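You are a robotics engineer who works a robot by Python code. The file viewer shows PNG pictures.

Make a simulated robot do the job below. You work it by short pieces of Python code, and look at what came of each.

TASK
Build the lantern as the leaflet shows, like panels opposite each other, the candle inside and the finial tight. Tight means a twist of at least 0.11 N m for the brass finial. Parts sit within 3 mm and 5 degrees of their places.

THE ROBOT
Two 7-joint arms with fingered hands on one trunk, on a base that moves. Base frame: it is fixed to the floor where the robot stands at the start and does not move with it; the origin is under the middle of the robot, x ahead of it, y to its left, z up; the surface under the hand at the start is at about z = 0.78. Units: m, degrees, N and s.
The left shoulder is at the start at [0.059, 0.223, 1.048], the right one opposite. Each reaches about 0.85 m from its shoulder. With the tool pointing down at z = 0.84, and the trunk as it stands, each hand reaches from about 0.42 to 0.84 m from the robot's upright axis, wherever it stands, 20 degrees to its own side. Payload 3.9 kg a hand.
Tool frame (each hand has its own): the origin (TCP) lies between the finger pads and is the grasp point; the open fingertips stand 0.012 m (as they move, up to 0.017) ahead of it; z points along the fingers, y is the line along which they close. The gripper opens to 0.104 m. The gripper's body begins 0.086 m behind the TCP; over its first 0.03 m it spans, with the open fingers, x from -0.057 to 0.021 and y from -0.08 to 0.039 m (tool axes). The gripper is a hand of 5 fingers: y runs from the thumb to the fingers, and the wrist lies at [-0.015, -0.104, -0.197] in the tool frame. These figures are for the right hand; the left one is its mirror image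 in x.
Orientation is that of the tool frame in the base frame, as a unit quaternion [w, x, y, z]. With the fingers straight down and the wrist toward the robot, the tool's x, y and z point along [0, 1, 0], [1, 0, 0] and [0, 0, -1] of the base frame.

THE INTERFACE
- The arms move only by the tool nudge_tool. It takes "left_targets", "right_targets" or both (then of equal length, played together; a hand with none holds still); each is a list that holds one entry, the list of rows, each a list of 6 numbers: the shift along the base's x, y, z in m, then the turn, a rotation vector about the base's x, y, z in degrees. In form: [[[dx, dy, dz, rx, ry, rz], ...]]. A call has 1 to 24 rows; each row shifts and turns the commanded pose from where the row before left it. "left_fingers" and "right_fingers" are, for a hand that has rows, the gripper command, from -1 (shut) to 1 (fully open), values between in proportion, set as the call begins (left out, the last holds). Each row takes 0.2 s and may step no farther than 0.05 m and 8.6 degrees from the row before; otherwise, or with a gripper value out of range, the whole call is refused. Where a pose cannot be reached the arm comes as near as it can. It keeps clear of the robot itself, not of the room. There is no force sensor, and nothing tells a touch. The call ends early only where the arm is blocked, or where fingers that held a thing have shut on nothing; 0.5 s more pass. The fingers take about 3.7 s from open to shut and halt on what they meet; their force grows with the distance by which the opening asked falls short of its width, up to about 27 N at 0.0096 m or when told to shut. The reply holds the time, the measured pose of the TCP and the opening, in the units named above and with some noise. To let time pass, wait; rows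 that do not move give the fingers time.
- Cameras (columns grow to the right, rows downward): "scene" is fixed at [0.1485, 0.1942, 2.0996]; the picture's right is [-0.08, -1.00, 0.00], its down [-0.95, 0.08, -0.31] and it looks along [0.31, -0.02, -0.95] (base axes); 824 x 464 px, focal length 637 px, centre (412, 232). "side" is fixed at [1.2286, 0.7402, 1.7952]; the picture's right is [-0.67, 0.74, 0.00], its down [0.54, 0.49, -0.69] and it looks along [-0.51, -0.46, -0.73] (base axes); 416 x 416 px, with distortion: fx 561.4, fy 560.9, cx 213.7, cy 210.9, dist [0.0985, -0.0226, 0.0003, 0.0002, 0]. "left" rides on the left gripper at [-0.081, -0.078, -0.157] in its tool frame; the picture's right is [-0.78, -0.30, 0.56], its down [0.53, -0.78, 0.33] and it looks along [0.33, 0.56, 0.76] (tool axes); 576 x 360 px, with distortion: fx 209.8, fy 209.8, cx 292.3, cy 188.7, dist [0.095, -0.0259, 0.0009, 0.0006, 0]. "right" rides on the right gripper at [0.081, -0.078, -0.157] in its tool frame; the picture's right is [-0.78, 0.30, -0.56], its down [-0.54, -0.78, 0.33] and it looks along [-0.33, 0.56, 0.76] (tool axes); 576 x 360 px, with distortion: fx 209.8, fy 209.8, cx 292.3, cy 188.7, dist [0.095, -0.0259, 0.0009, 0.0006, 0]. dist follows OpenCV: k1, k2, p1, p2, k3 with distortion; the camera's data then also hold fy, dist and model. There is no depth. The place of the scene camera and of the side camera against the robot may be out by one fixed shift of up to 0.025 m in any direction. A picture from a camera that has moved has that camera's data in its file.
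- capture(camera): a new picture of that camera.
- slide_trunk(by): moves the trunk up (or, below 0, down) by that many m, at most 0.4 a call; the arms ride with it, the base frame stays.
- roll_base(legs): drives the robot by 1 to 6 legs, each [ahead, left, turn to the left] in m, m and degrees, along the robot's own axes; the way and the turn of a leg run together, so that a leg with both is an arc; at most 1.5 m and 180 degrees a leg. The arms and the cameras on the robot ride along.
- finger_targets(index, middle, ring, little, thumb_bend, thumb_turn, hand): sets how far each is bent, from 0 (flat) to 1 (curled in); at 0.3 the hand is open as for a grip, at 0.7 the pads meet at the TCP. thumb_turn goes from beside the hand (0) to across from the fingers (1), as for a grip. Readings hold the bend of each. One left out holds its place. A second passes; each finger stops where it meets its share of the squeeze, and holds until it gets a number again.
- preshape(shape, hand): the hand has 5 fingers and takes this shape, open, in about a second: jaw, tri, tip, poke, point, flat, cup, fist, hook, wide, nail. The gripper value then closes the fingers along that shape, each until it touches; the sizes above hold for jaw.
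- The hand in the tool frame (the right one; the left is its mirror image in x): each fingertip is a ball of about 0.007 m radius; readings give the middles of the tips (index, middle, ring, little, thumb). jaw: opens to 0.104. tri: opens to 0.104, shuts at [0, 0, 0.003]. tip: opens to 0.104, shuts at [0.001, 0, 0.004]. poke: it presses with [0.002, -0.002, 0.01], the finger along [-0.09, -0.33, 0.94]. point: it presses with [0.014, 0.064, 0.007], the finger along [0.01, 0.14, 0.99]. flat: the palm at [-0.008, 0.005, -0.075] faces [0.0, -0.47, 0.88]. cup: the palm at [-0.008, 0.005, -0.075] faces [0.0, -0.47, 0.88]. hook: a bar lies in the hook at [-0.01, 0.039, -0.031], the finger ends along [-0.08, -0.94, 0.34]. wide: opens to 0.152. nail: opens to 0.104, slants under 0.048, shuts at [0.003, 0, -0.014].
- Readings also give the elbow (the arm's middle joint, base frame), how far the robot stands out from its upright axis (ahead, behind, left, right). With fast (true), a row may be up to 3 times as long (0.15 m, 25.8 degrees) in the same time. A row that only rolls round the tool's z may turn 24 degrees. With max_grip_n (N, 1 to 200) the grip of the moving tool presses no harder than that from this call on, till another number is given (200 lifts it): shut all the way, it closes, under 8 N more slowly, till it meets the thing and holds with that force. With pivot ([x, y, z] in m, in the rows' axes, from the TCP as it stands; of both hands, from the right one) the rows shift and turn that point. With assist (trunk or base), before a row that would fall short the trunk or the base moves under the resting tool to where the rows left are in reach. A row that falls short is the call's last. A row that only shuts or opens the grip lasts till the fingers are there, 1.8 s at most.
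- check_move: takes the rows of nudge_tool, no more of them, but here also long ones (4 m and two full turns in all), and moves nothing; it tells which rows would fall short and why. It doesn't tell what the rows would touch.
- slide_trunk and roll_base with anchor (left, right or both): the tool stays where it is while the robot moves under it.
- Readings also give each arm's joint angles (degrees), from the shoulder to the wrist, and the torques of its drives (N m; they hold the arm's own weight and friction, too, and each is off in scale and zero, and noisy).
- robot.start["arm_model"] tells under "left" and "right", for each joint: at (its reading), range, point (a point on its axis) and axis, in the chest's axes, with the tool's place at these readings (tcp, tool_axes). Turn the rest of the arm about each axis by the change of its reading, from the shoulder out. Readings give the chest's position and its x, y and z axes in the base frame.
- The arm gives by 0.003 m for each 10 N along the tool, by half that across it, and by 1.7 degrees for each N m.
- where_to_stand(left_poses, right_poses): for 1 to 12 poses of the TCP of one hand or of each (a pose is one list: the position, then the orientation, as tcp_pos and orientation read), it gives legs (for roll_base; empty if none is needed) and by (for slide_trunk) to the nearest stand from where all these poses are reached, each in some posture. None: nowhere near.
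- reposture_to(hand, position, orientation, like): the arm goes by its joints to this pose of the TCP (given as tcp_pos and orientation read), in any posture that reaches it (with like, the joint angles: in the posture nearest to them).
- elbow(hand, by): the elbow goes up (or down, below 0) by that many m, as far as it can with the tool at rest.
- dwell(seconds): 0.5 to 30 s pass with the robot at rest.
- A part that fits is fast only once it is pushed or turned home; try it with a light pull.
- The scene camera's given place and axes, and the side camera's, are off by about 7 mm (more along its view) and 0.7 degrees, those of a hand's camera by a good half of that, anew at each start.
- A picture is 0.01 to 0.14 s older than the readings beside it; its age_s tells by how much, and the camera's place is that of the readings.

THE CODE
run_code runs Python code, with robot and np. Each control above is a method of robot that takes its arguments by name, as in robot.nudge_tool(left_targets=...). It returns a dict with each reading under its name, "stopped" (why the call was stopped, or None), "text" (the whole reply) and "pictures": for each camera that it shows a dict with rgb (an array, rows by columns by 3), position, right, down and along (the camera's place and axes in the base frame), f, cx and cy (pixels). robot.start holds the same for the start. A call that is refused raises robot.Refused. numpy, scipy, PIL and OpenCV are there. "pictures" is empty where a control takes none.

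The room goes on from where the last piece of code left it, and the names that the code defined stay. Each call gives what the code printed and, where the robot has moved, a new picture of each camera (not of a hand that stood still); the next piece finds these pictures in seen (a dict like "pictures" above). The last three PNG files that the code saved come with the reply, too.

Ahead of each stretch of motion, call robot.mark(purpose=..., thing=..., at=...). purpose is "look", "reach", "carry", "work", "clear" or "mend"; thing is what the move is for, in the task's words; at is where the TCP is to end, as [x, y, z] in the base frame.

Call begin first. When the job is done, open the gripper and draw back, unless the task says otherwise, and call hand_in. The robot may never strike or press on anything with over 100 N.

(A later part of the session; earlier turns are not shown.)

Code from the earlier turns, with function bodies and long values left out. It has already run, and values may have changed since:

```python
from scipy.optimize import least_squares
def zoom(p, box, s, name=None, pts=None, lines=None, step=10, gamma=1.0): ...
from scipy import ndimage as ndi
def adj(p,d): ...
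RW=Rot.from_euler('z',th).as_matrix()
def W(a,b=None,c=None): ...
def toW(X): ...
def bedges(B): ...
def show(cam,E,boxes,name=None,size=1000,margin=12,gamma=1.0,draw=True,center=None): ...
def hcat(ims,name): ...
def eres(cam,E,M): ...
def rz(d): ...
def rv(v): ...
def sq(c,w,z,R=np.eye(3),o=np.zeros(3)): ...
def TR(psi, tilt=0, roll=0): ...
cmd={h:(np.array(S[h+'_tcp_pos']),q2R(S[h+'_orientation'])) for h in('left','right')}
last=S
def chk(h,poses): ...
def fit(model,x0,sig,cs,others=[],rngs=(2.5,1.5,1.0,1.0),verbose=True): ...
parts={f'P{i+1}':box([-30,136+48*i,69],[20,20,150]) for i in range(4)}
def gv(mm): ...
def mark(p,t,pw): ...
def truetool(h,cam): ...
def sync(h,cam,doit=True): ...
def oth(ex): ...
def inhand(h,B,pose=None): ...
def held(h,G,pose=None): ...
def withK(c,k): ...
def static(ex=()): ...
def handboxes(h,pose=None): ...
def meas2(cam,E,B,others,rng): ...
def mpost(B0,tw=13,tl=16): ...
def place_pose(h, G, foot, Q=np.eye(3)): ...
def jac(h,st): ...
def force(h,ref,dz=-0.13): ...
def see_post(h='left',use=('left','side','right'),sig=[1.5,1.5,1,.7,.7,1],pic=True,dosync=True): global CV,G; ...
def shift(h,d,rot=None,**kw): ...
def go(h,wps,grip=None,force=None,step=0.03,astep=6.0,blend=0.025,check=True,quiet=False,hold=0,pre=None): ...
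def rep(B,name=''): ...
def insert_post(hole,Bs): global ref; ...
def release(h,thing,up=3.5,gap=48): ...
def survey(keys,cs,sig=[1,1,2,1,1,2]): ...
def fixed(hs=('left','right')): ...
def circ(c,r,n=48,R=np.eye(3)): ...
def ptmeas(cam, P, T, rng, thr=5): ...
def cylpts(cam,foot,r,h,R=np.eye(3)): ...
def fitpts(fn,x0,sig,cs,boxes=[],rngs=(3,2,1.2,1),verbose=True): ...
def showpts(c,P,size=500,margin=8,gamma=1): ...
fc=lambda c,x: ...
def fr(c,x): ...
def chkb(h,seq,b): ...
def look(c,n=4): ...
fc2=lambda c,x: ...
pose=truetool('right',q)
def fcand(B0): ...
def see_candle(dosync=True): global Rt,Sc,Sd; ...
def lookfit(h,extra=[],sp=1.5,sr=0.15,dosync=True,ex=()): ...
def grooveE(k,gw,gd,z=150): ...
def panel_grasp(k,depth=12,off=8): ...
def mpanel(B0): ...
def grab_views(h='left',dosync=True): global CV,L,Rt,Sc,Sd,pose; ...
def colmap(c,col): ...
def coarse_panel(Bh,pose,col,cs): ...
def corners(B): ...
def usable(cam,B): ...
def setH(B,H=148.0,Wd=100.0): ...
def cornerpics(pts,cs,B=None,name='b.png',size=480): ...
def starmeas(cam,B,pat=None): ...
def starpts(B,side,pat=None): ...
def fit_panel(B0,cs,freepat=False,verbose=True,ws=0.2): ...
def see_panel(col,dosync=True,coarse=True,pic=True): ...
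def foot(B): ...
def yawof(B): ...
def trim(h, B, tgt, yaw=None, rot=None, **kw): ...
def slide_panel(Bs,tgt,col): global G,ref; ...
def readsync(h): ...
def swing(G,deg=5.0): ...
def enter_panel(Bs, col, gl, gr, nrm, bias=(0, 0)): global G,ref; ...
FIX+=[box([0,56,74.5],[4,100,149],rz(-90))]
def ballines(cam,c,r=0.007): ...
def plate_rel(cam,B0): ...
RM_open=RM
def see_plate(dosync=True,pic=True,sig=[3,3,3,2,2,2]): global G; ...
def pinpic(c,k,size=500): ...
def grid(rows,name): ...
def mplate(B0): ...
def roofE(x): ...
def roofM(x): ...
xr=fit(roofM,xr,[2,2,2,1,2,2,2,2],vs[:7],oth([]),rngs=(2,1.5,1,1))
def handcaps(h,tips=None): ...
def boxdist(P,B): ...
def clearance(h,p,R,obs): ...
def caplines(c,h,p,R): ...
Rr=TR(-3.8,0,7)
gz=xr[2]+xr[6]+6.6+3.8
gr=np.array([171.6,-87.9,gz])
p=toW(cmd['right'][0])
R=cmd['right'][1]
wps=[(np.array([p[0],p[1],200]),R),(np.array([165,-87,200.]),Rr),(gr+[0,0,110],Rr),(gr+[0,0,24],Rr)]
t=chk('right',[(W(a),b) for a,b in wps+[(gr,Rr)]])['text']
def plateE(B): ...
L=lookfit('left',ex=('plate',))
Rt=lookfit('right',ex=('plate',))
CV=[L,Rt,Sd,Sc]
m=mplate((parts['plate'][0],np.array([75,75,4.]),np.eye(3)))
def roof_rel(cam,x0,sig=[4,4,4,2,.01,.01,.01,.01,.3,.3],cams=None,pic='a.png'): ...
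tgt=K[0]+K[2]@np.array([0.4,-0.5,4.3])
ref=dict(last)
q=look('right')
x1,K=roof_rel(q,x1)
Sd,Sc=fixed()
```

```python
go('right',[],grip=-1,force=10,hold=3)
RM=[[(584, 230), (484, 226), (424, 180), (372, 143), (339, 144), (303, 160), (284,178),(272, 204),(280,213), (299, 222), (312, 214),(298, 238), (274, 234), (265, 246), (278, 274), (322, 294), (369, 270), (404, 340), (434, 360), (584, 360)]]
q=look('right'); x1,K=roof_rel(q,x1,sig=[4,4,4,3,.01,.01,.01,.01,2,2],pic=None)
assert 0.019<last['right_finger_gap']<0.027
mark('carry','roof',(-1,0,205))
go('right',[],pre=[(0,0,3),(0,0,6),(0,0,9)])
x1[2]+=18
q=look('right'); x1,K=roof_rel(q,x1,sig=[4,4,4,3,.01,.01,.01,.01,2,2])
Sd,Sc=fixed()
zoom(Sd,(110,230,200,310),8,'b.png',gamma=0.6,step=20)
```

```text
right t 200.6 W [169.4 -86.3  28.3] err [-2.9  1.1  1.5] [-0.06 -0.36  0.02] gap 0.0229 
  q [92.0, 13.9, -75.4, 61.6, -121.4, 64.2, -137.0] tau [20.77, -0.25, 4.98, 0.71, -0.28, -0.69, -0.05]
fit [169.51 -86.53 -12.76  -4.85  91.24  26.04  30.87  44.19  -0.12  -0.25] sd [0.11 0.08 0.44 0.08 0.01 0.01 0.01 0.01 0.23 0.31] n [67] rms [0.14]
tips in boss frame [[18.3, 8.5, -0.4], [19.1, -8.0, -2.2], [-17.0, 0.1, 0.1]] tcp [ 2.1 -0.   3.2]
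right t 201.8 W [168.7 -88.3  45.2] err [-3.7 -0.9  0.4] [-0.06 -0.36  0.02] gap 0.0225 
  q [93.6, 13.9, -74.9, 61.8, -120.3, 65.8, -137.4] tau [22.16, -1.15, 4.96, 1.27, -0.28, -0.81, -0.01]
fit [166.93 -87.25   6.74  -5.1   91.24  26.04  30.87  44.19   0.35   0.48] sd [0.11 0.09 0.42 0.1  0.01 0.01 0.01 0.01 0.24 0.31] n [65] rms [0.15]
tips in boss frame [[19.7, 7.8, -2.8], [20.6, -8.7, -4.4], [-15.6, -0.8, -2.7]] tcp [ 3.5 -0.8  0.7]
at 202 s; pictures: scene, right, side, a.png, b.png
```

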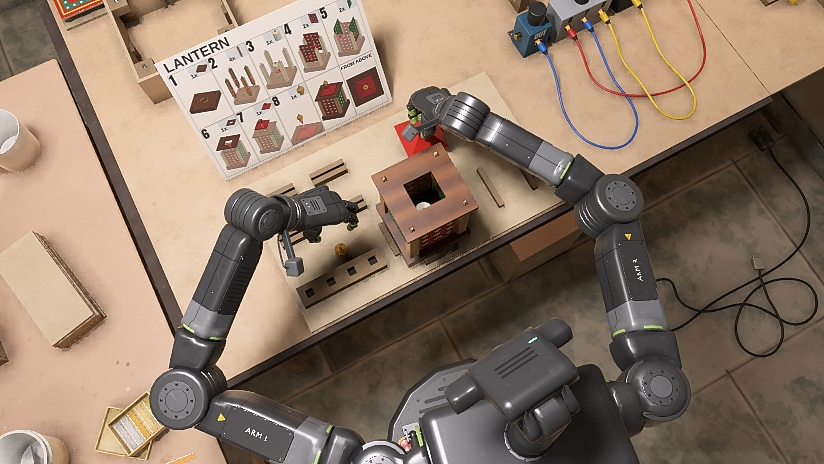

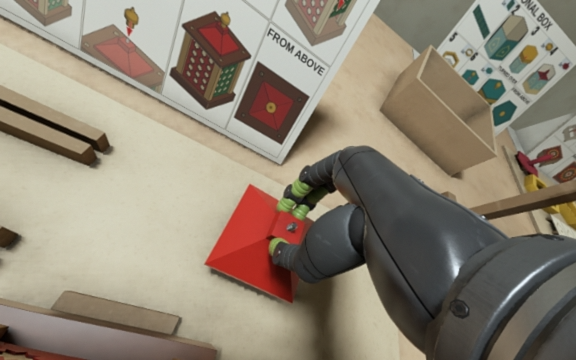

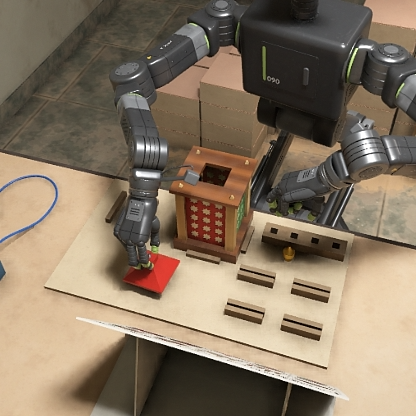

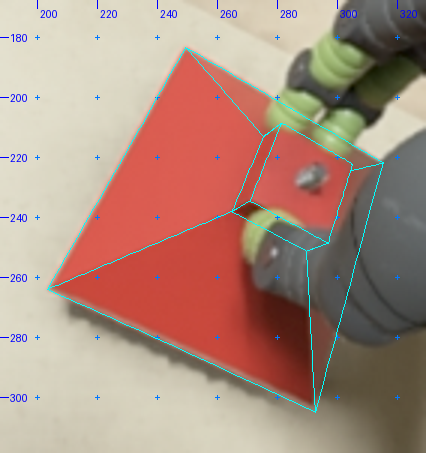

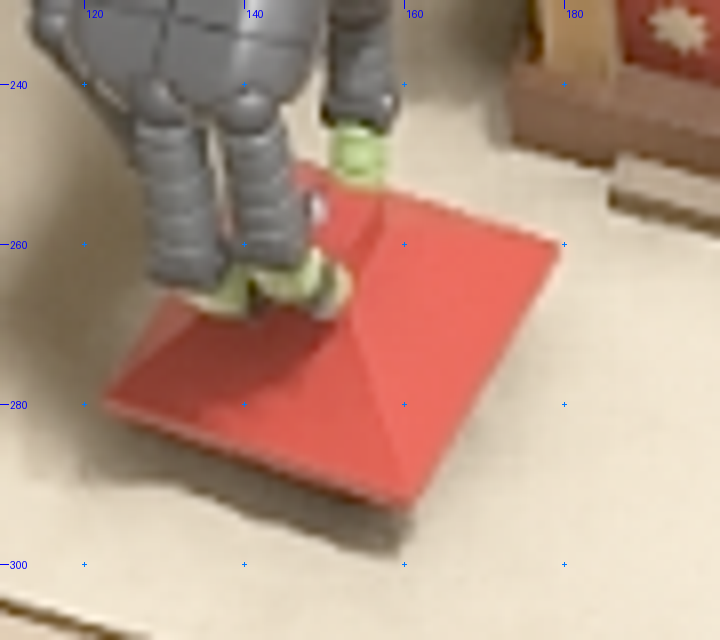

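```python
def roofB(x):
    K=roofM(x)[1][0]; return (np.array(x[:3])+K[2][:,2]*22.1,np.array([45.6,45.6,22.1]),K[2])
def roofX(B):
    f=foot(B); n=B[2][:,2]; return np.array([*f,yawof(B),*xr[4:8],-np.degrees(n[1]),np.degrees(n[0])])
G=inhand('right',roofB(x1),truetool('right',q))
pc=parts['plate'][0]
p=toW(cmd['right'][0]); R=cmd['right'][1]
wps=[(p+[0,0,130],R),place_pose('right',G,(150,-80,205),rz(-3)),place_pose('right',G,(15,-8,203)),place_pose('right',G,(pc[0],pc[1],187))]
go('right',wps,step=0.024,blend=0.025,pre=[(0,0,0.01)][:0] or None)
def see_roof(dosync=True):
    global G
    Bh=grab_views('right',dosync); rep(Bh,'pred')
    x,K=roof_rel(Rt,roofX(Bh),sig=[4,4,4,3,.01,.01,.01,.01,2,2],pic=None)
    x=fit(roofM,x,[3,3,3,2,.01,.01,.01,.01,2,2],CV,oth([]),rngs=(2,1.5,1,1))
    B=roofB(x); rep(B,'roof'); G=inhand('right',B,pose)
    E,Bx=roofM(x); cen_=np.array(sq((0,0),130,160)+E).reshape(-1,3)
    ims=[show(c,E+static()[0],Bx+oth([]),size=700,margin=5,gamma=0.7,center=cen_) for c in CV]
    hcat(ims[:2],'a.png'); hcat(ims[2:],'b.png')
    return B
Bs=see_roof()
zoom(L,(170,20,330,150),8,'c.png',gamma=0.55,step=20)
```

```text
right t 205.6 W [ -0.3  -1.1 227.4] err [-2.7 -0.5  2.2] [-0.2  -0.28 -0.18] gap 0.0196 
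  q [110.4, 18.6, -67.2, 96.9, -109.0, 92.8, -115.8] tau [18.26, -0.43, 6.12, -2.05, -0.46, -0.47, -0.03]
true [ 22.9 183.3 125.1] true-cmd [ 0.   0.2 -0. ] [-0.02  0.16  0.15] true-read [ 0.2  0.1 -0.8] [-0.02  0.18  0.05]
true [  2.2  -1.  226.3] true-cmd [-0.2 -0.5  1.1] [0.19 0.47 0.07] true-read [ 2.5  0.1 -1.1] [0.4  0.75 0.25]
pred foot [ -1.62  -0.09 188.1 ] top [ -1.26  -0.24 232.3 ] yaw 0.07 tilt [0.19 0.47]
fit [ -0.44  -0.4  186.59   1.75  91.24  26.04  30.87  44.19  -0.02  -0.37] sd [0.09 0.07 0.29 0.1  0.01 0.01 0.01 0.01 0.15 0.25] n [69] rms [0.13]
tips in boss frame [[20.1, 9.1, -0.8], [20.2, -8.6, -2.6], [-16.3, -0.1, -0.9]] tcp [ 2.9 -0.7  2.1]
fit [ -0.18  -0.49 185.83   1.77  91.25  26.04  30.87  44.19   0.13  -0.52] sd [0.07 0.07 0.15 0.1  0.01 0.01 0.01 0.01 0.15 0.17] n [22, 68, 28, 19] rms [0.42, 0.16, 0.47, 0.42]
roof foot [ -0.18  -0.49 185.83] top [ -0.58  -0.59 230.03] yaw 1.77 tilt [ 0.13 -0.52]
at 206 s; pictures: scene, right, side, a.png, b.png, c.png
```

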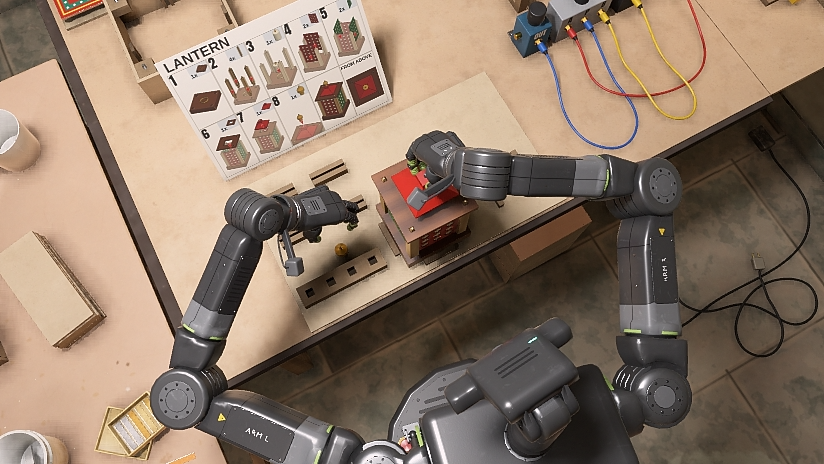

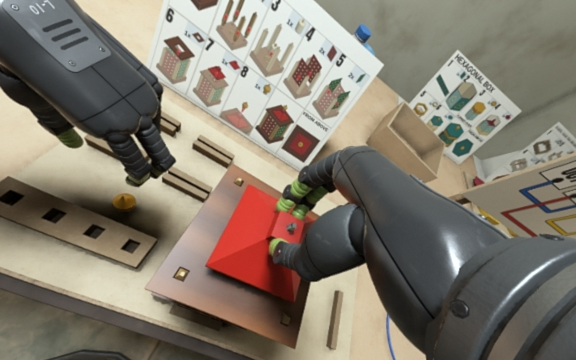

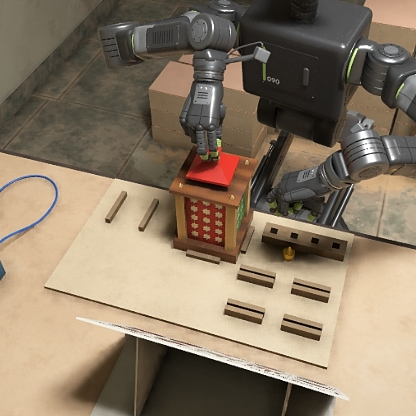

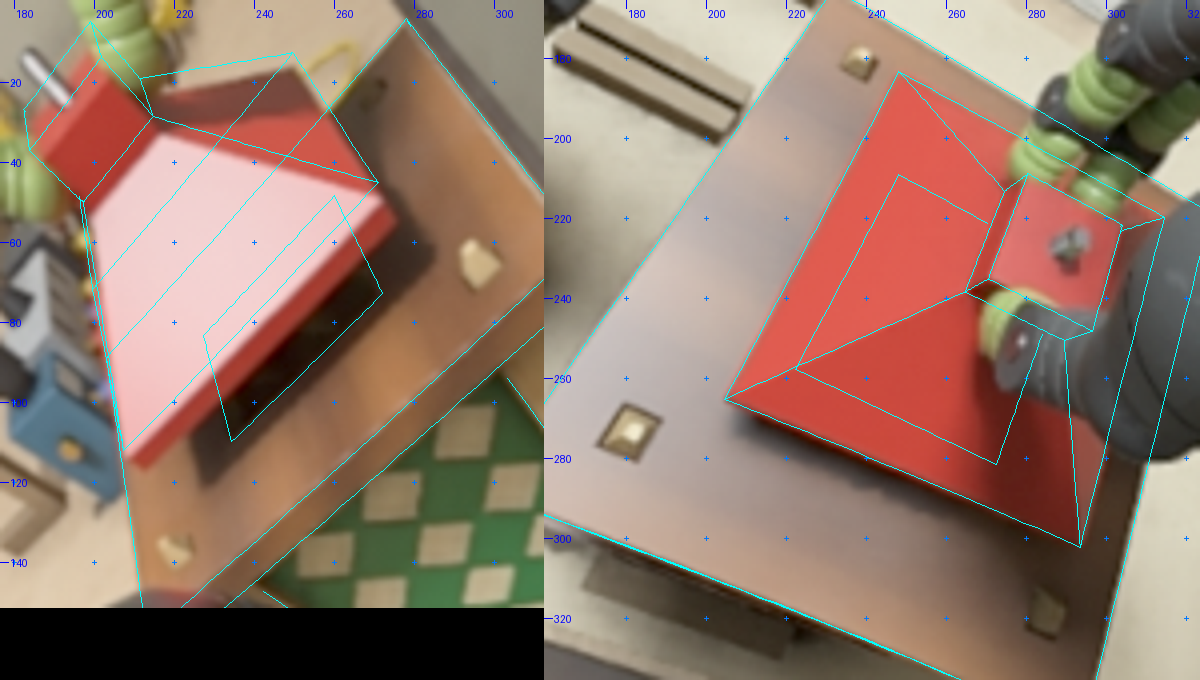

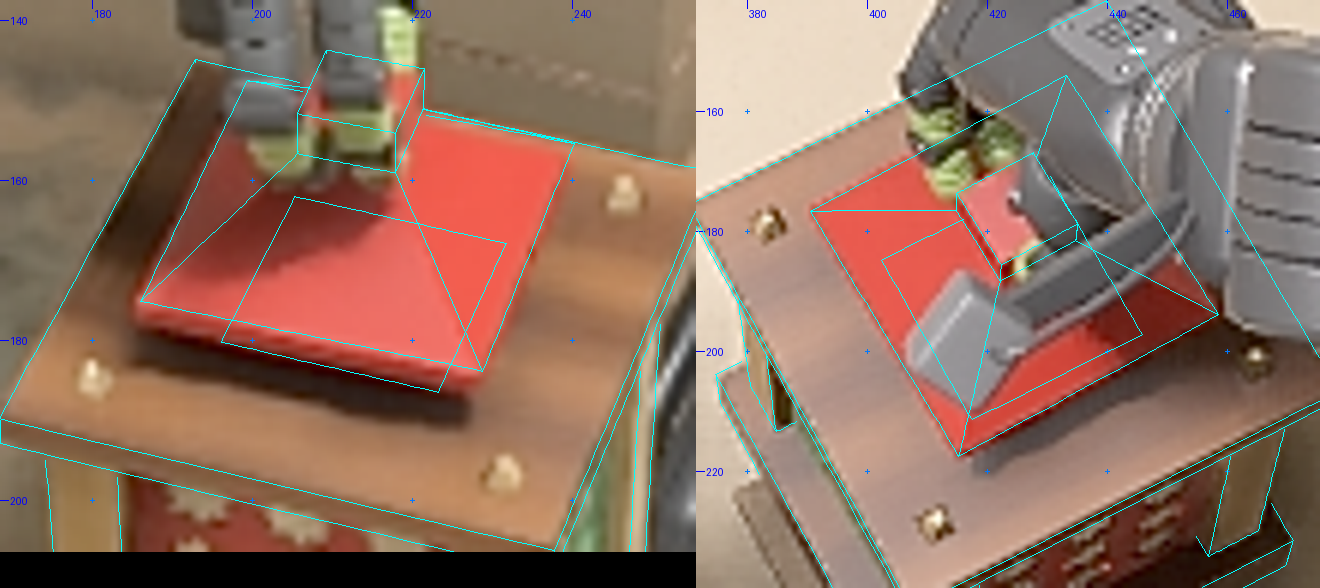

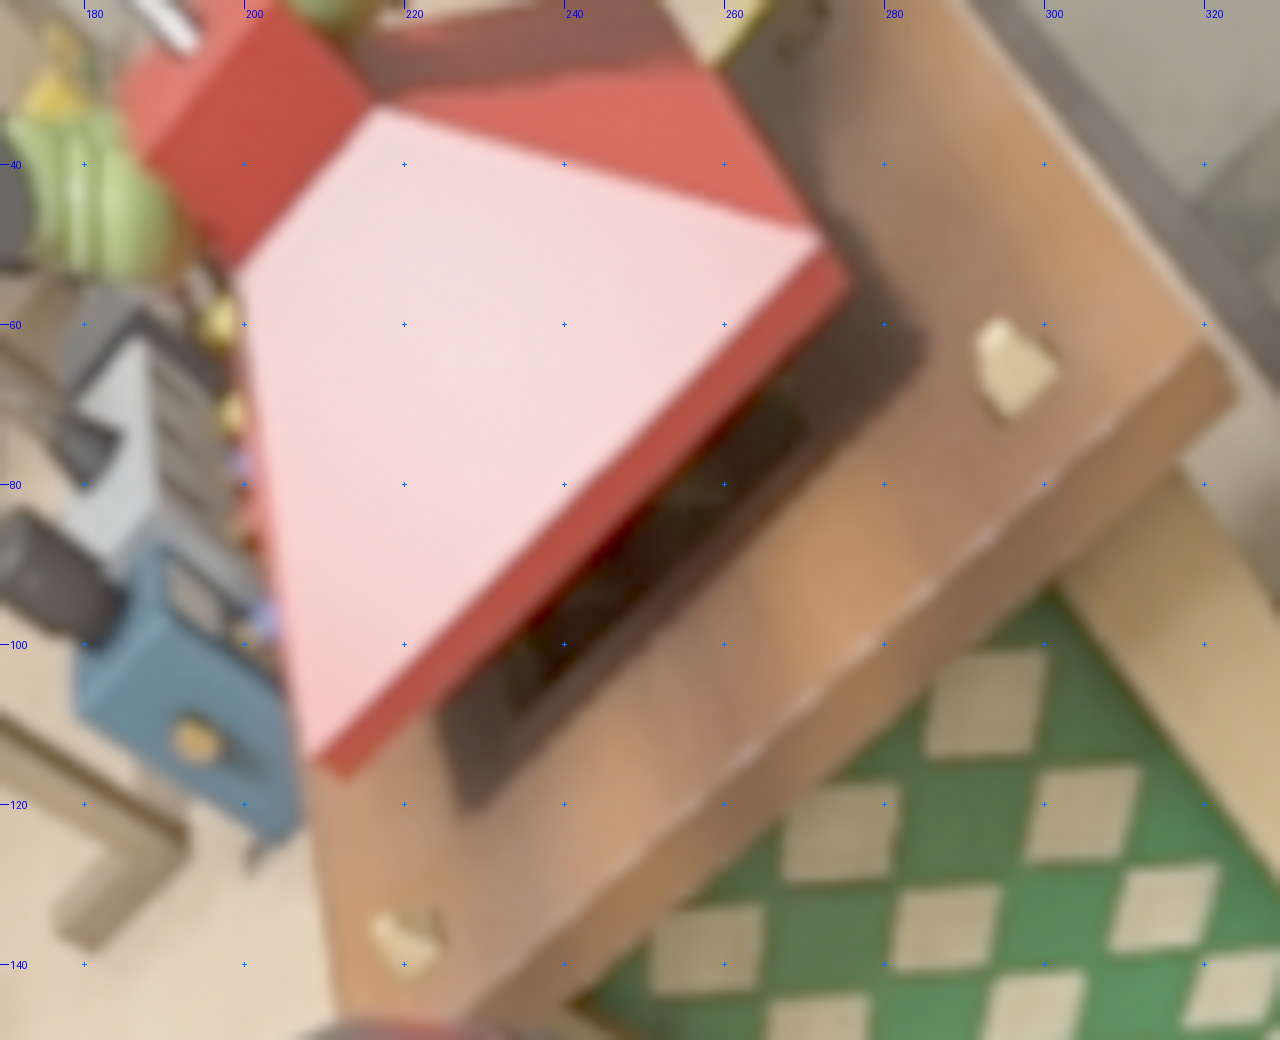

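```python
def roofFull(x):
    # x: a,b,z,yaw,w,kw,kz0,kz1,rx,ry,eave
    E,Bx=roofE(list(x[:10])); K=Bx[0]; R=K[2]; o=np.array(x[:3]); w=x[4]
    EV=(o-R[:,2]*x[10]/2,np.array([w/2,w/2,x[10]/2]),R)
    occ=[(o+R[:,2]*(x[6]*(i+.5)/8),np.array([(w/2-(w-x[5])/2*(i+1)/8)-0.6]*2+[x[6]/16]),R) for i in range(8)]
    return bedges(K)+bedges(EV)+E[4:8],[K,EV],occ
def plateFull(x):
    B=(np.array([x[0],x[1],x[2]-x[5]/2]),np.array([x[4]/2,x[4]/2,x[5]/2]),rv([x[6],x[7],0])@rz(x[3]))
    return bedges(B),[B]
def joint(cs,xroof,xplate,csig,sroof,splate,rngs=(4,3,2,1.2,1,1)):
    sc=np.array([1e-3]*3+[np.pi/180]*3); n=len(cs)
    x0=np.concatenate([xroof,xplate,np.zeros(6*n)]); sig=np.concatenate([sroof,splate]+[[a]*3+[b]*3 for a,b in csig]); x=x0.copy()
    Es,Bst=static(('plate',)); Es=np.array(Es)
    for c in cs:
        if 'F' not in c: c['F']=[ndi.spline_filter(c['rgb'][...,k].astype(float),3) for k in range(3)]
    cam=lambda x,i:adj(cs[i],x[19+6*i:25+6*i]*sc)
    for rng in rngs:
        Er,Br,occ=roofFull(x[:11]); Ep,Bp_=plateFull(x[11:19])
        Ms=[(meas2(cam(x,i),Er,Br,occ+Bp_,rng if i<2 else min(rng,2)),meas2(cam(x,i),Ep,Bp_,occ+[(b[0],b[1]+2,b[2]) for b in Br],min(rng,2)),meas2(cam(x,i),list(Es),Bst,FIX+Bp_+Br,min(rng,1.5))) for i in range(n)]
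        def f(x,parts_=False):
            Er=np.array(roofFull(x[:11])[0]); Ep=np.array(plateFull(x[11:19])[0])
            r=[eres(cam(x,i),E,M)/0.25 if len(M) else np.zeros(0) for i in range(n) for E,M in zip((Er,Ep,Es),Ms[i])]
            return r if parts_ else np.concatenate(r+[(x-x0)/sig])
        s=least_squares(f,x,loss='cauchy',f_scale=1.5); x=s.x
    print('roof',x[:11].round(2)); print('plate',x[11:19].round(2)); print('cams',x[19:].reshape(-1,6).round(2).tolist())
    print([(len(r),round(float(np.sqrt(np.mean(r**2)))*.25,2) if len(r) else None) for r in f(x,True)])
    return x[:11],x[11:19],[cam(x,i) for i in range(n)]
def showjoint(cs,xro,xpl):
    Er,Br,occ=roofFull(xro); Ep,Bp_=plateFull(xpl); cen_=np.array(sq((0,0),150,160)+Er).reshape(-1,3)
    ims=[show(c,Er+Ep,Br+occ+Bp_,size=750,margin=5,gamma=0.7,center=cen_) for c in cs]
    hcat(ims[:2],'a.png'); hcat(ims[2:],'b.png')
xro=np.array([*roofX(Bs),6.0]); xro[2]-=2.5; xro[0]+=0.8; xro[1]-=0.6; xro[4]=92.3
xpl=np.array([-1.1,0.25,159.7,-0.1,150,9.3,0,0])
xro,xpl,cs_=joint(CV,xro,xpl,[(1.5,.15),(1.5,.15),(.5,.02),(.5,.02)],[3,3,3,2,1.5,1,1,1,2,2,1],[2,2,1,1,1,1,.3,.3])
showjoint(cs_,xro,xpl)
```

```text
roof [  1.45  -1.32 183.27   1.99  92.07  25.8   30.3   43.8   -0.11  -1.39   5.94]
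plate [ -1.19   0.38 159.8    0.02 149.87   9.21   0.07  -0.13]
cams [[-0.13, -0.27, 0.14, 0.05, -0.04, -0.0], [0.12, -0.06, 0.31, 0.03, 0.03, 0.04], [0.25, 0.29, -0.29, 0.01, -0.0, -0.0], [-0.54, 0.05, -0.04, 0.01, 0.0, -0.0]]
[(88, 0.22), (62, 0.18), (60, 0.3), (67, 0.2), (77, 0.26), (19, 0.32), (22, 0.4), (44, 0.23), (66, 0.19), (19, 0.41), (32, 0.34), (38, 0.14)]
at 206 s; pictures: a.png, b.png
```

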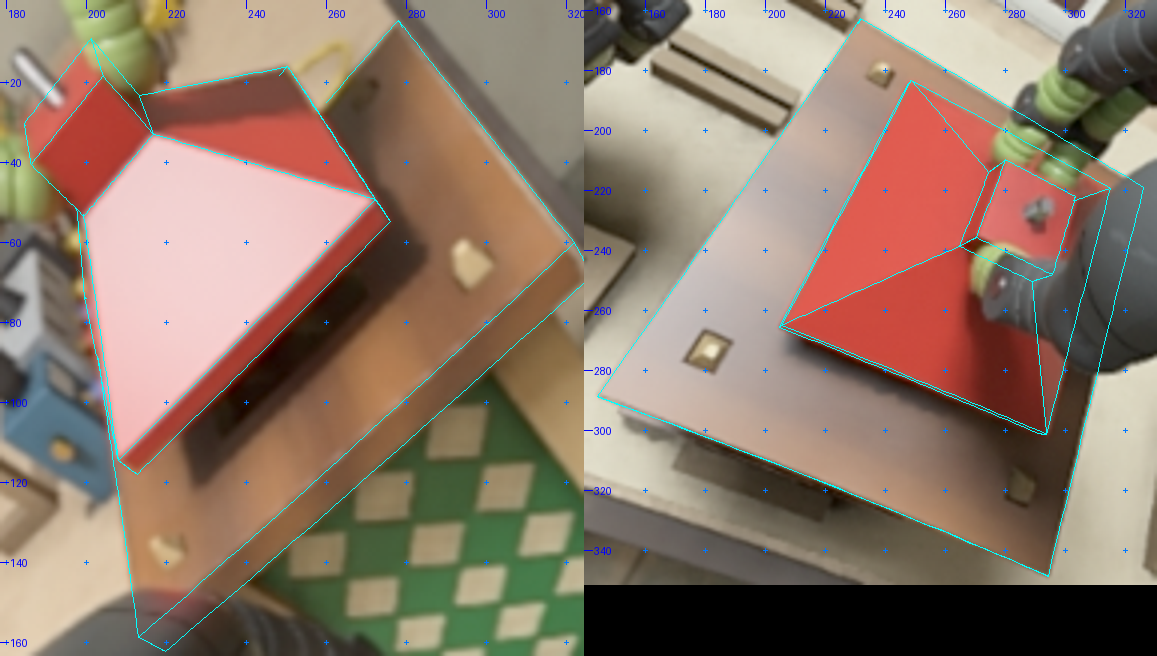

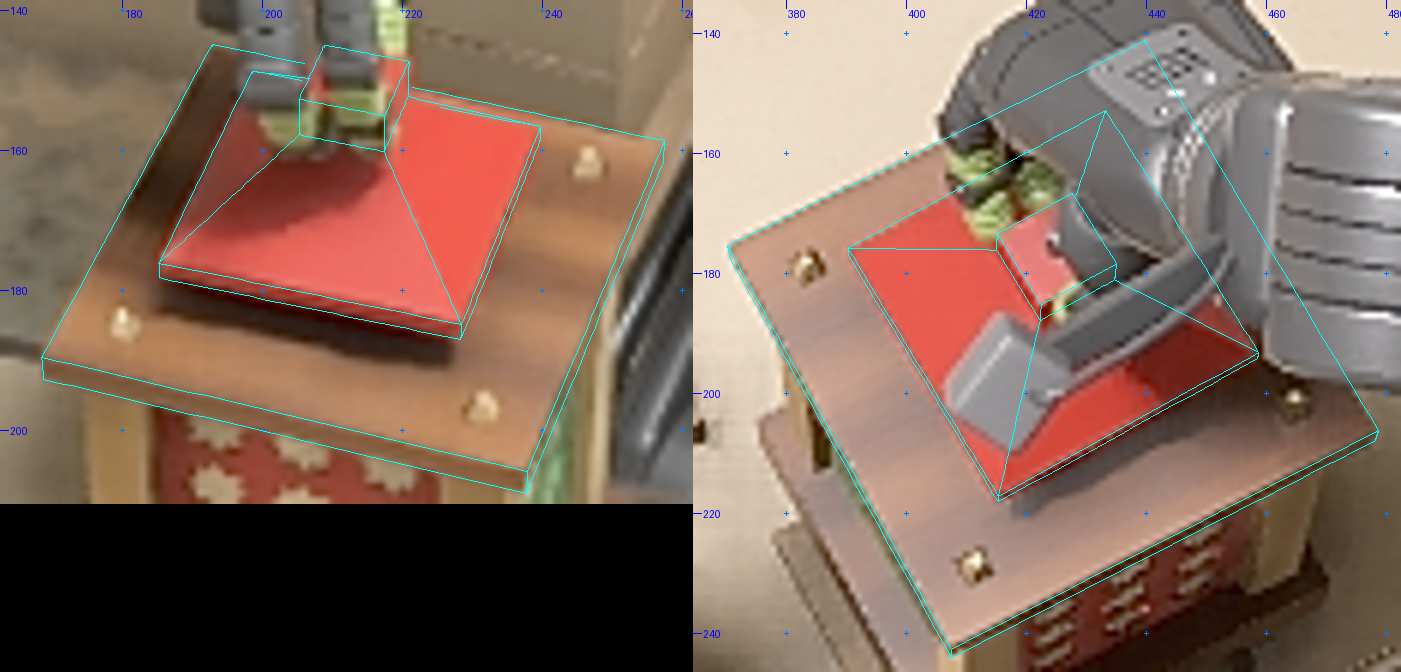

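```python
xr[4:8]=[92.0,25.9,30.3,43.9]; xro[4:8]=xr[4:8]; xro[10]=6
parts['plate']=plateFull(xpl)[1][0]
sync('right',cs_[1]); G=inhand('right',roofB(xro[:10]),truetool('right',cs_[1]))
def see_roof(dosync=True):
    global G,xro,xpl,cs_
    Bh=grab_views('right',False); rep(Bh,'pred')
    xro,xpl,cs_=joint(CV,np.array([*roofX(Bh),6.0]),xpl,[(1.5,.15),(1.5,.15),(.5,.02),(.5,.02)],[3,3,3,2,.01,.01,.01,.01,2,2,.01],[1,1,.3,1,.01,.01,.1,.1],rngs=(3,2,1.2,1,1))
    showjoint(cs_,xro,xpl); sync('right',cs_[1],dosync); B=roofB(xro[:10]); G=inhand('right',B,truetool('right',cs_[1])); rep(B,'roof'); return B
ref=dict(last)
go('right',[place_pose('right',G,(xpl[0],xpl[1],178)),place_pose('right',G,(xpl[0],xpl[1],175.8))],step=0.003,astep=1.0,blend=0.001)
force('right',ref,-0.04)
Bs=see_roof()
```

```text
true [  2.3  -0.9 226.5] true-cmd [0.1 0.1 0.2] [0.04 0.02 0.04] true-read [ 2.6  0.1 -0.9] [0.44 0.77 0.29]
right t 206.7 W [ -1.4   0.6 219.6] err [-2.1  0.   0.6] [-0.36 -0.92 -0.13] gap 0.0197 
  q [110.0, 18.0, -67.8, 96.9, -108.9, 93.7, -113.7] tau [16.88, 0.44, 6.06, -1.69, -0.7, -0.62, -0.05]
  F on hand (W) [-1.5 -0.2  0.8] dtau [-1.38  0.87 -0.06  0.36 -0.24 -0.15 -0.02]
true [ 22.7 183.4 125.2] true-cmd [-0.1  0.3  0.1] [-0.01  0.13  0.17] true-read [ 0.2 -0.  -0.8] [0.1  0.13 0.07]
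true [ -0.6   1.5 218.7] true-cmd [-1.3  0.9 -0.3] [-0.34 -1.02  0.38] true-read [ 0.8  0.8 -0.9] [ 0.02 -0.09  0.51]
pred foot [ -1.75   0.97 175.49] top [ -2.53   1.23 219.68] yaw 0.39 tilt [-0.34 -1.02]
roof [ -1.76   1.08 175.72  -1.07  92.    25.9   30.3   43.9    0.03   0.36   6.  ]
plate [ -1.2    0.28 159.78  -0.04 149.87   9.21   0.1   -0.19]
cams [[-0.43, -0.6, -0.05, 0.09, -0.11, 0.03], [0.19, -0.34, 0.23, 0.09, 0.04, -0.05], [0.17, 0.25, -0.37, 0.01, -0.01, -0.0], [-0.34, 0.12, -0.04, 0.01, 0.01, -0.0]]
[(85, 0.27), (66, 0.17), (61, 0.31), (67, 0.23), (78, 0.19), (19, 0.15), (25, 0.41), (45, 0.22), (65, 0.2), (20, 0.25), (32, 0.34), (38, 0.14)]
true [ -0.7   1.3 218.9] true-cmd [-1.3  0.7 -0.2] [-0.24 -1.02  0.33] true-read [ 0.8  0.7 -0.7] [ 0.12 -0.1   0.46]
roof foot [ -1.76   1.08 175.72] top [ -1.48   1.06 219.92] yaw -1.07 tilt [0.03 0.36]
at 207 s; pictures: scene, right, side, a.png, b.png
```

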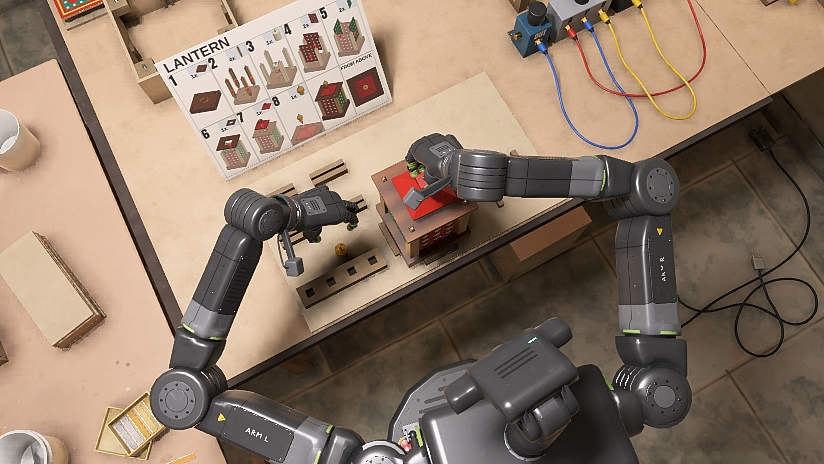

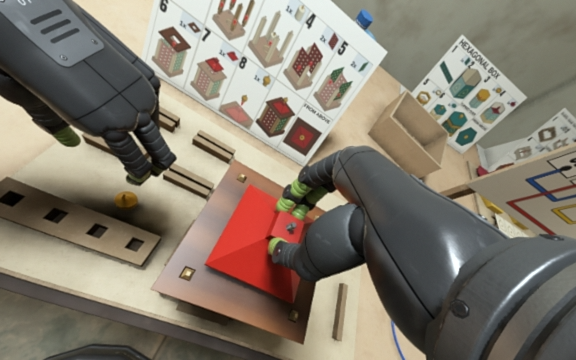

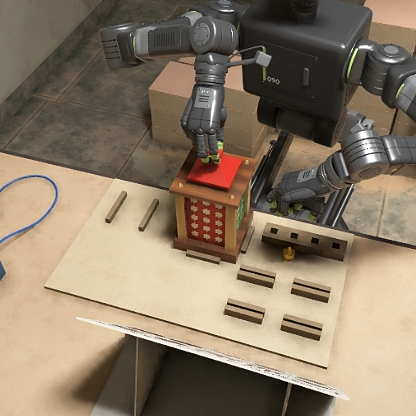

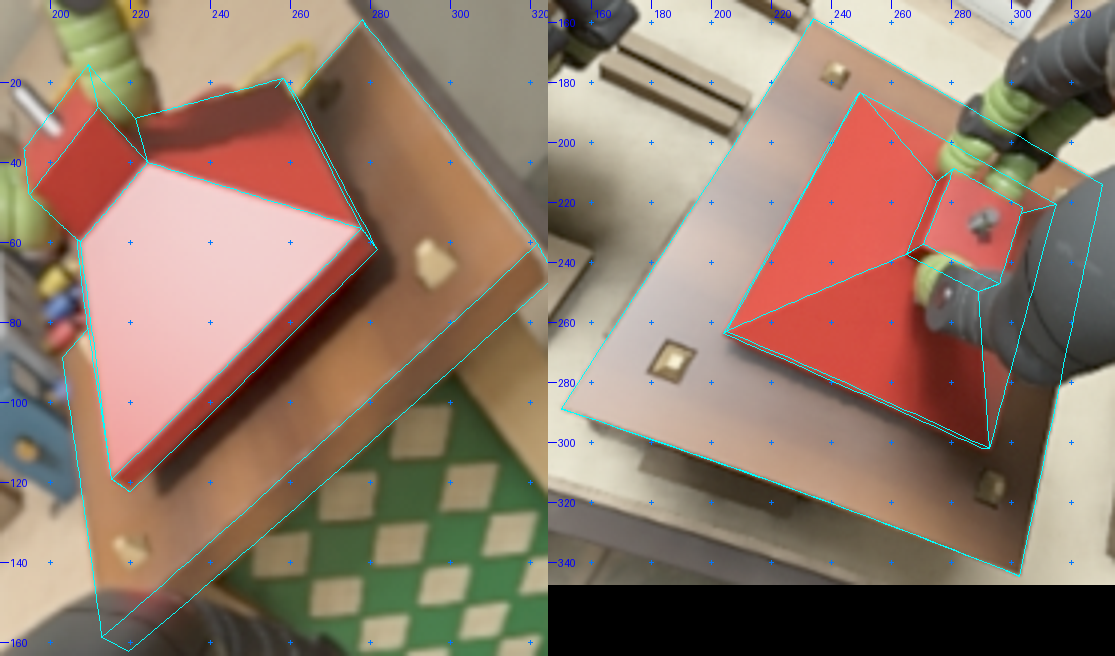

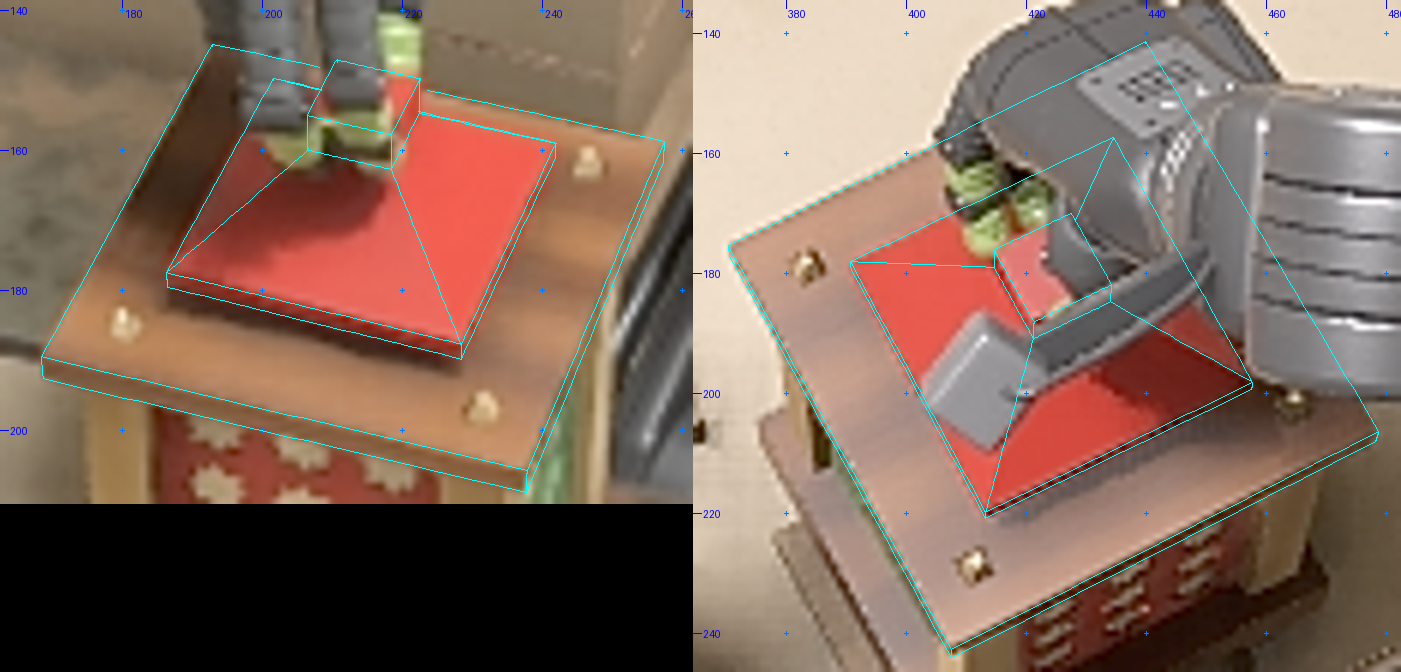

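```python
ref=dict(last)
p=toW(cmd['right'][0]); R=RW@rz(0.6)@RW.T@cmd['right'][1]
go('right',[(p+[0.5,-0.7,-1.5],R),(p+[0.5,-0.7,-6.5],R)],step=0.0017,blend=0.0005)
force('right',ref,-0.04)
Bs=see_roof(dosync=False)
```

```text
right t 208.1 W [  0.1   1.  214.4] err [0.2 0.4 2. ] [-0.08  0.23 -0.64] gap 0.0197 
  q [109.4, 18.4, -68.0, 97.4, -109.2, 93.0, -114.0] tau [17.05, -0.46, 5.68, -1.91, -0.69, -0.67, -0.12]
  F on hand (W) [-0.4 -0.1  0.8] dtau [ 0.17 -0.9  -0.38 -0.22  0.01 -0.05 -0.07]
true [ 22.7 183.3 125.3] true-cmd [-0.1  0.3  0.2] [-0.    0.13  0.18] true-read [ 0.1  0.1 -0.7] [0.11 0.12 0.08]
true [  0.1   0.6 212.7] true-cmd [0.3 0.  0.4] [-0.06  0.23 -0.18] true-read [ 0.1 -0.3 -1.7] [0.03 0.   0.46]
pred foot [ -1.15   0.37 169.59] top [ -0.69   0.4  213.79] yaw -0.65 tilt [-0.03  0.59]
roof [ -0.97   0.27 169.81  -0.38  92.    25.9   30.3   43.9   -0.17   0.16   6.  ]
plate [ -1.34   0.3  159.78  -0.11 149.88   9.21   0.09  -0.19]
cams [[0.04, -0.32, -0.0, 0.09, -0.06, -0.08], [0.09, -0.38, 0.27, 0.11, 0.05, -0.1], [0.18, 0.23, -0.27, 0.01, -0.01, -0.0], [-0.33, 0.08, -0.04, 0.01, 0.01, -0.0]]
[(80, 0.22), (66, 0.17), (61, 0.29), (67, 0.22), (80, 0.2), (0, None), (26, 0.35), (43, 0.21), (65, 0.2), (21, 0.17), (31, 0.37), (39, 0.14)]
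true [ -0.    0.5 212.9] true-cmd [ 0.1 -0.1  0.5] [ 0.06  0.23 -0.28] true-read [-0.1 -0.5 -1.5] [ 0.15 -0.    0.36]
roof foot [ -0.97   0.27 169.81] top [ -0.85   0.4  214.01] yaw -0.38 tilt [-0.17  0.16]
at 208 s; pictures: scene, right, side, a.png, b.png
```

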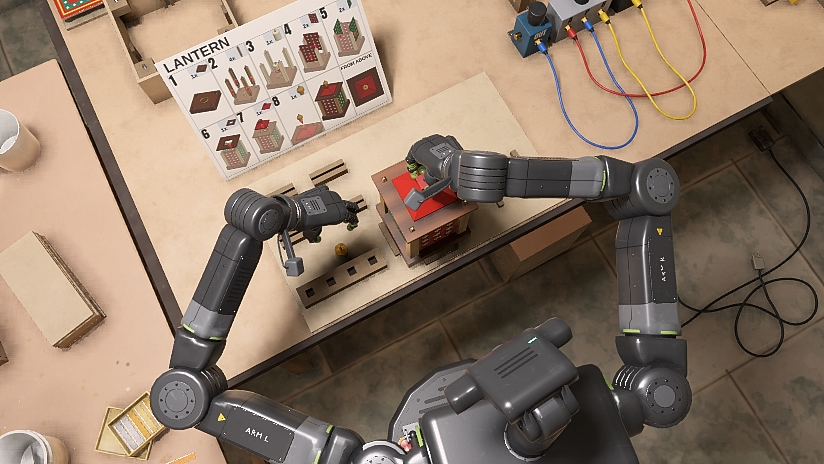

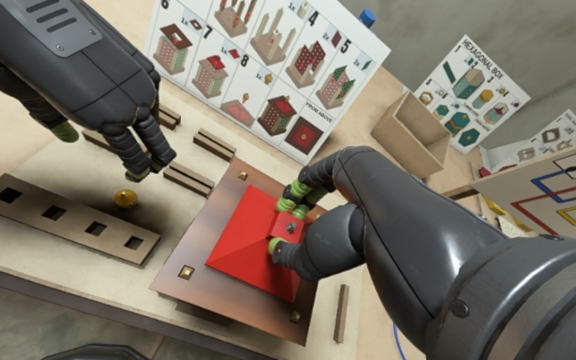

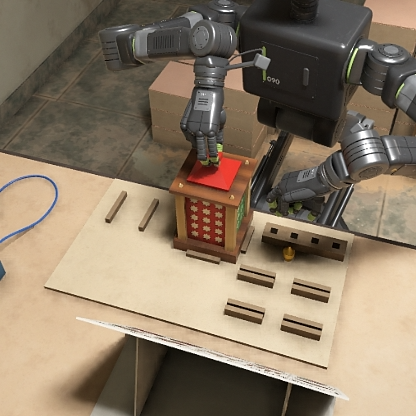

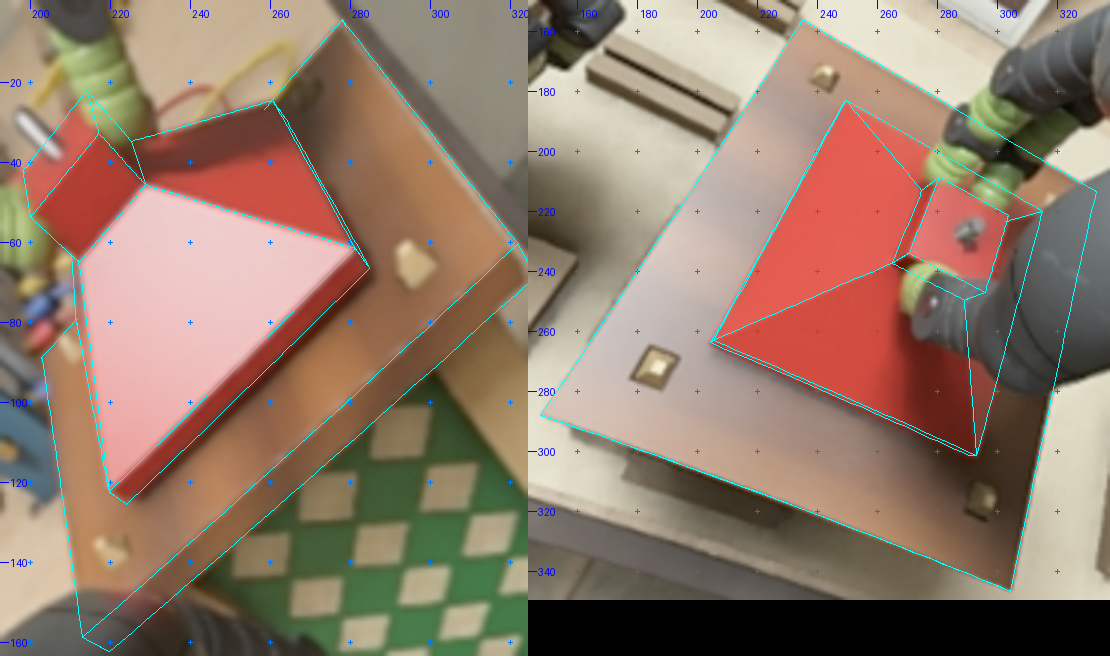

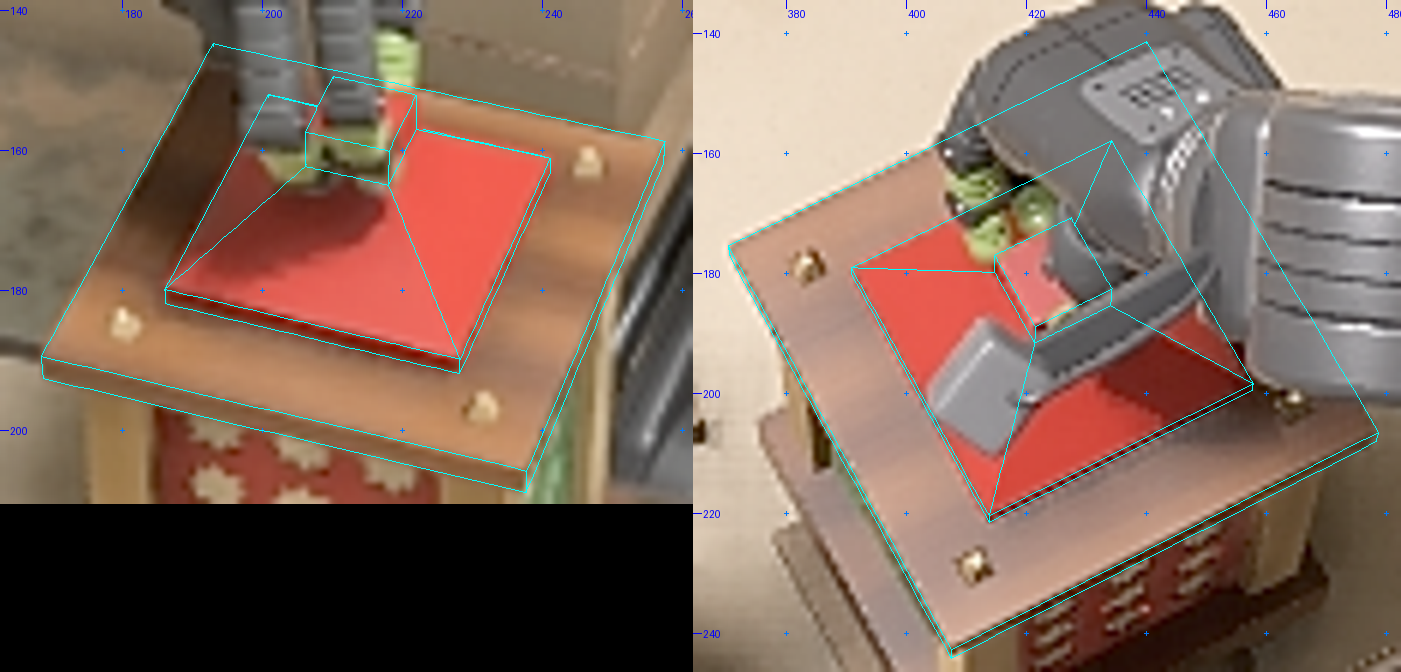

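```python
ref=dict(last)
p=toW(cmd['right'][0]); mark('work','roof',p-[0,0,9])
go('right',[],pre=[(0,0,-2),(0,0,-2),(0,0,-2),(0,0,-1.7),(0,0,-1.5)])
force('right',ref,-0.04)
Bs=see_roof(dosync=False)
print(last['right_fingertips'])
```

```text
right t 209.4 W [ -0.3   0.8 208. ] err [-0.2  0.2  4.8] [ 0.07 -0.22 -0.57] gap 0.0208 
  q [108.7, 18.6, -68.4, 97.9, -109.9, 92.4, -113.6] tau [13.2, -0.73, 2.92, -1.41, 0.1, -0.15, -0.17]
  F on hand (W) [ 0.5 -0.6  7.7] dtau [-3.85 -0.27 -2.76  0.5   0.79  0.52 -0.05]
true [ 22.5 183.2 125.3] true-cmd [-0.3  0.1  0.2] [0.05 0.16 0.17] true-read [ 0.3 -0.  -0.7] [0.05 0.18 0.07]
true [  0.4   0.6 207.5] true-cmd [ 0.6 -0.   4.4] [ 0.06 -0.2  -0.15] true-read [ 0.7 -0.2 -0.4] [-0.02  0.03  0.42]
pred foot [ -0.2    0.35 164.49] top [ -0.41   0.49 208.69] yaw -0.26 tilt [-0.18 -0.27]
roof [ -0.13   0.66 165.78  -0.39  92.    25.9   30.3   43.9    0.32  -0.4    6.  ]
plate [ -1.3    0.46 159.76   0.02 149.88   9.21   0.12  -0.24]
cams [[-0.28, -0.17, -0.21, 0.03, -0.09, -0.03], [-0.16, -0.16, 0.13, 0.07, -0.0, -0.0], [0.2, 0.16, -0.26, 0.01, -0.0, 0.0], [-0.42, 0.17, -0.07, 0.01, 0.01, -0.0]]
[(74, 0.31), (73, 0.2), (61, 0.29), (68, 0.25), (80, 0.21), (19, 0.14), (25, 0.3), (43, 0.22), (66, 0.21), (22, 0.18), (31, 0.36), (36, 0.16)]
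true [  0.3   0.7 207.7] true-cmd [0.4 0.1 4.5] [ 0.12 -0.23 -0.15] true-read [ 0.6 -0.1 -0.3] [ 0.04 -0.    0.42]
roof foot [ -0.13   0.66 165.78] top [ -0.43   0.42 209.98] yaw -0.4 tilt [ 0.32 -0.4 ]
[[0.0096, 0.0172, 0.0041], [-0.0082, 0.0175, 0.0036], [-0.025, -0.003, -0.0662], [-0.0363, -0.0056, -0.0712], [0.001, -0.0187, 0.0026]]
at 209 s; pictures: scene, right, side, a.png, b.png
```

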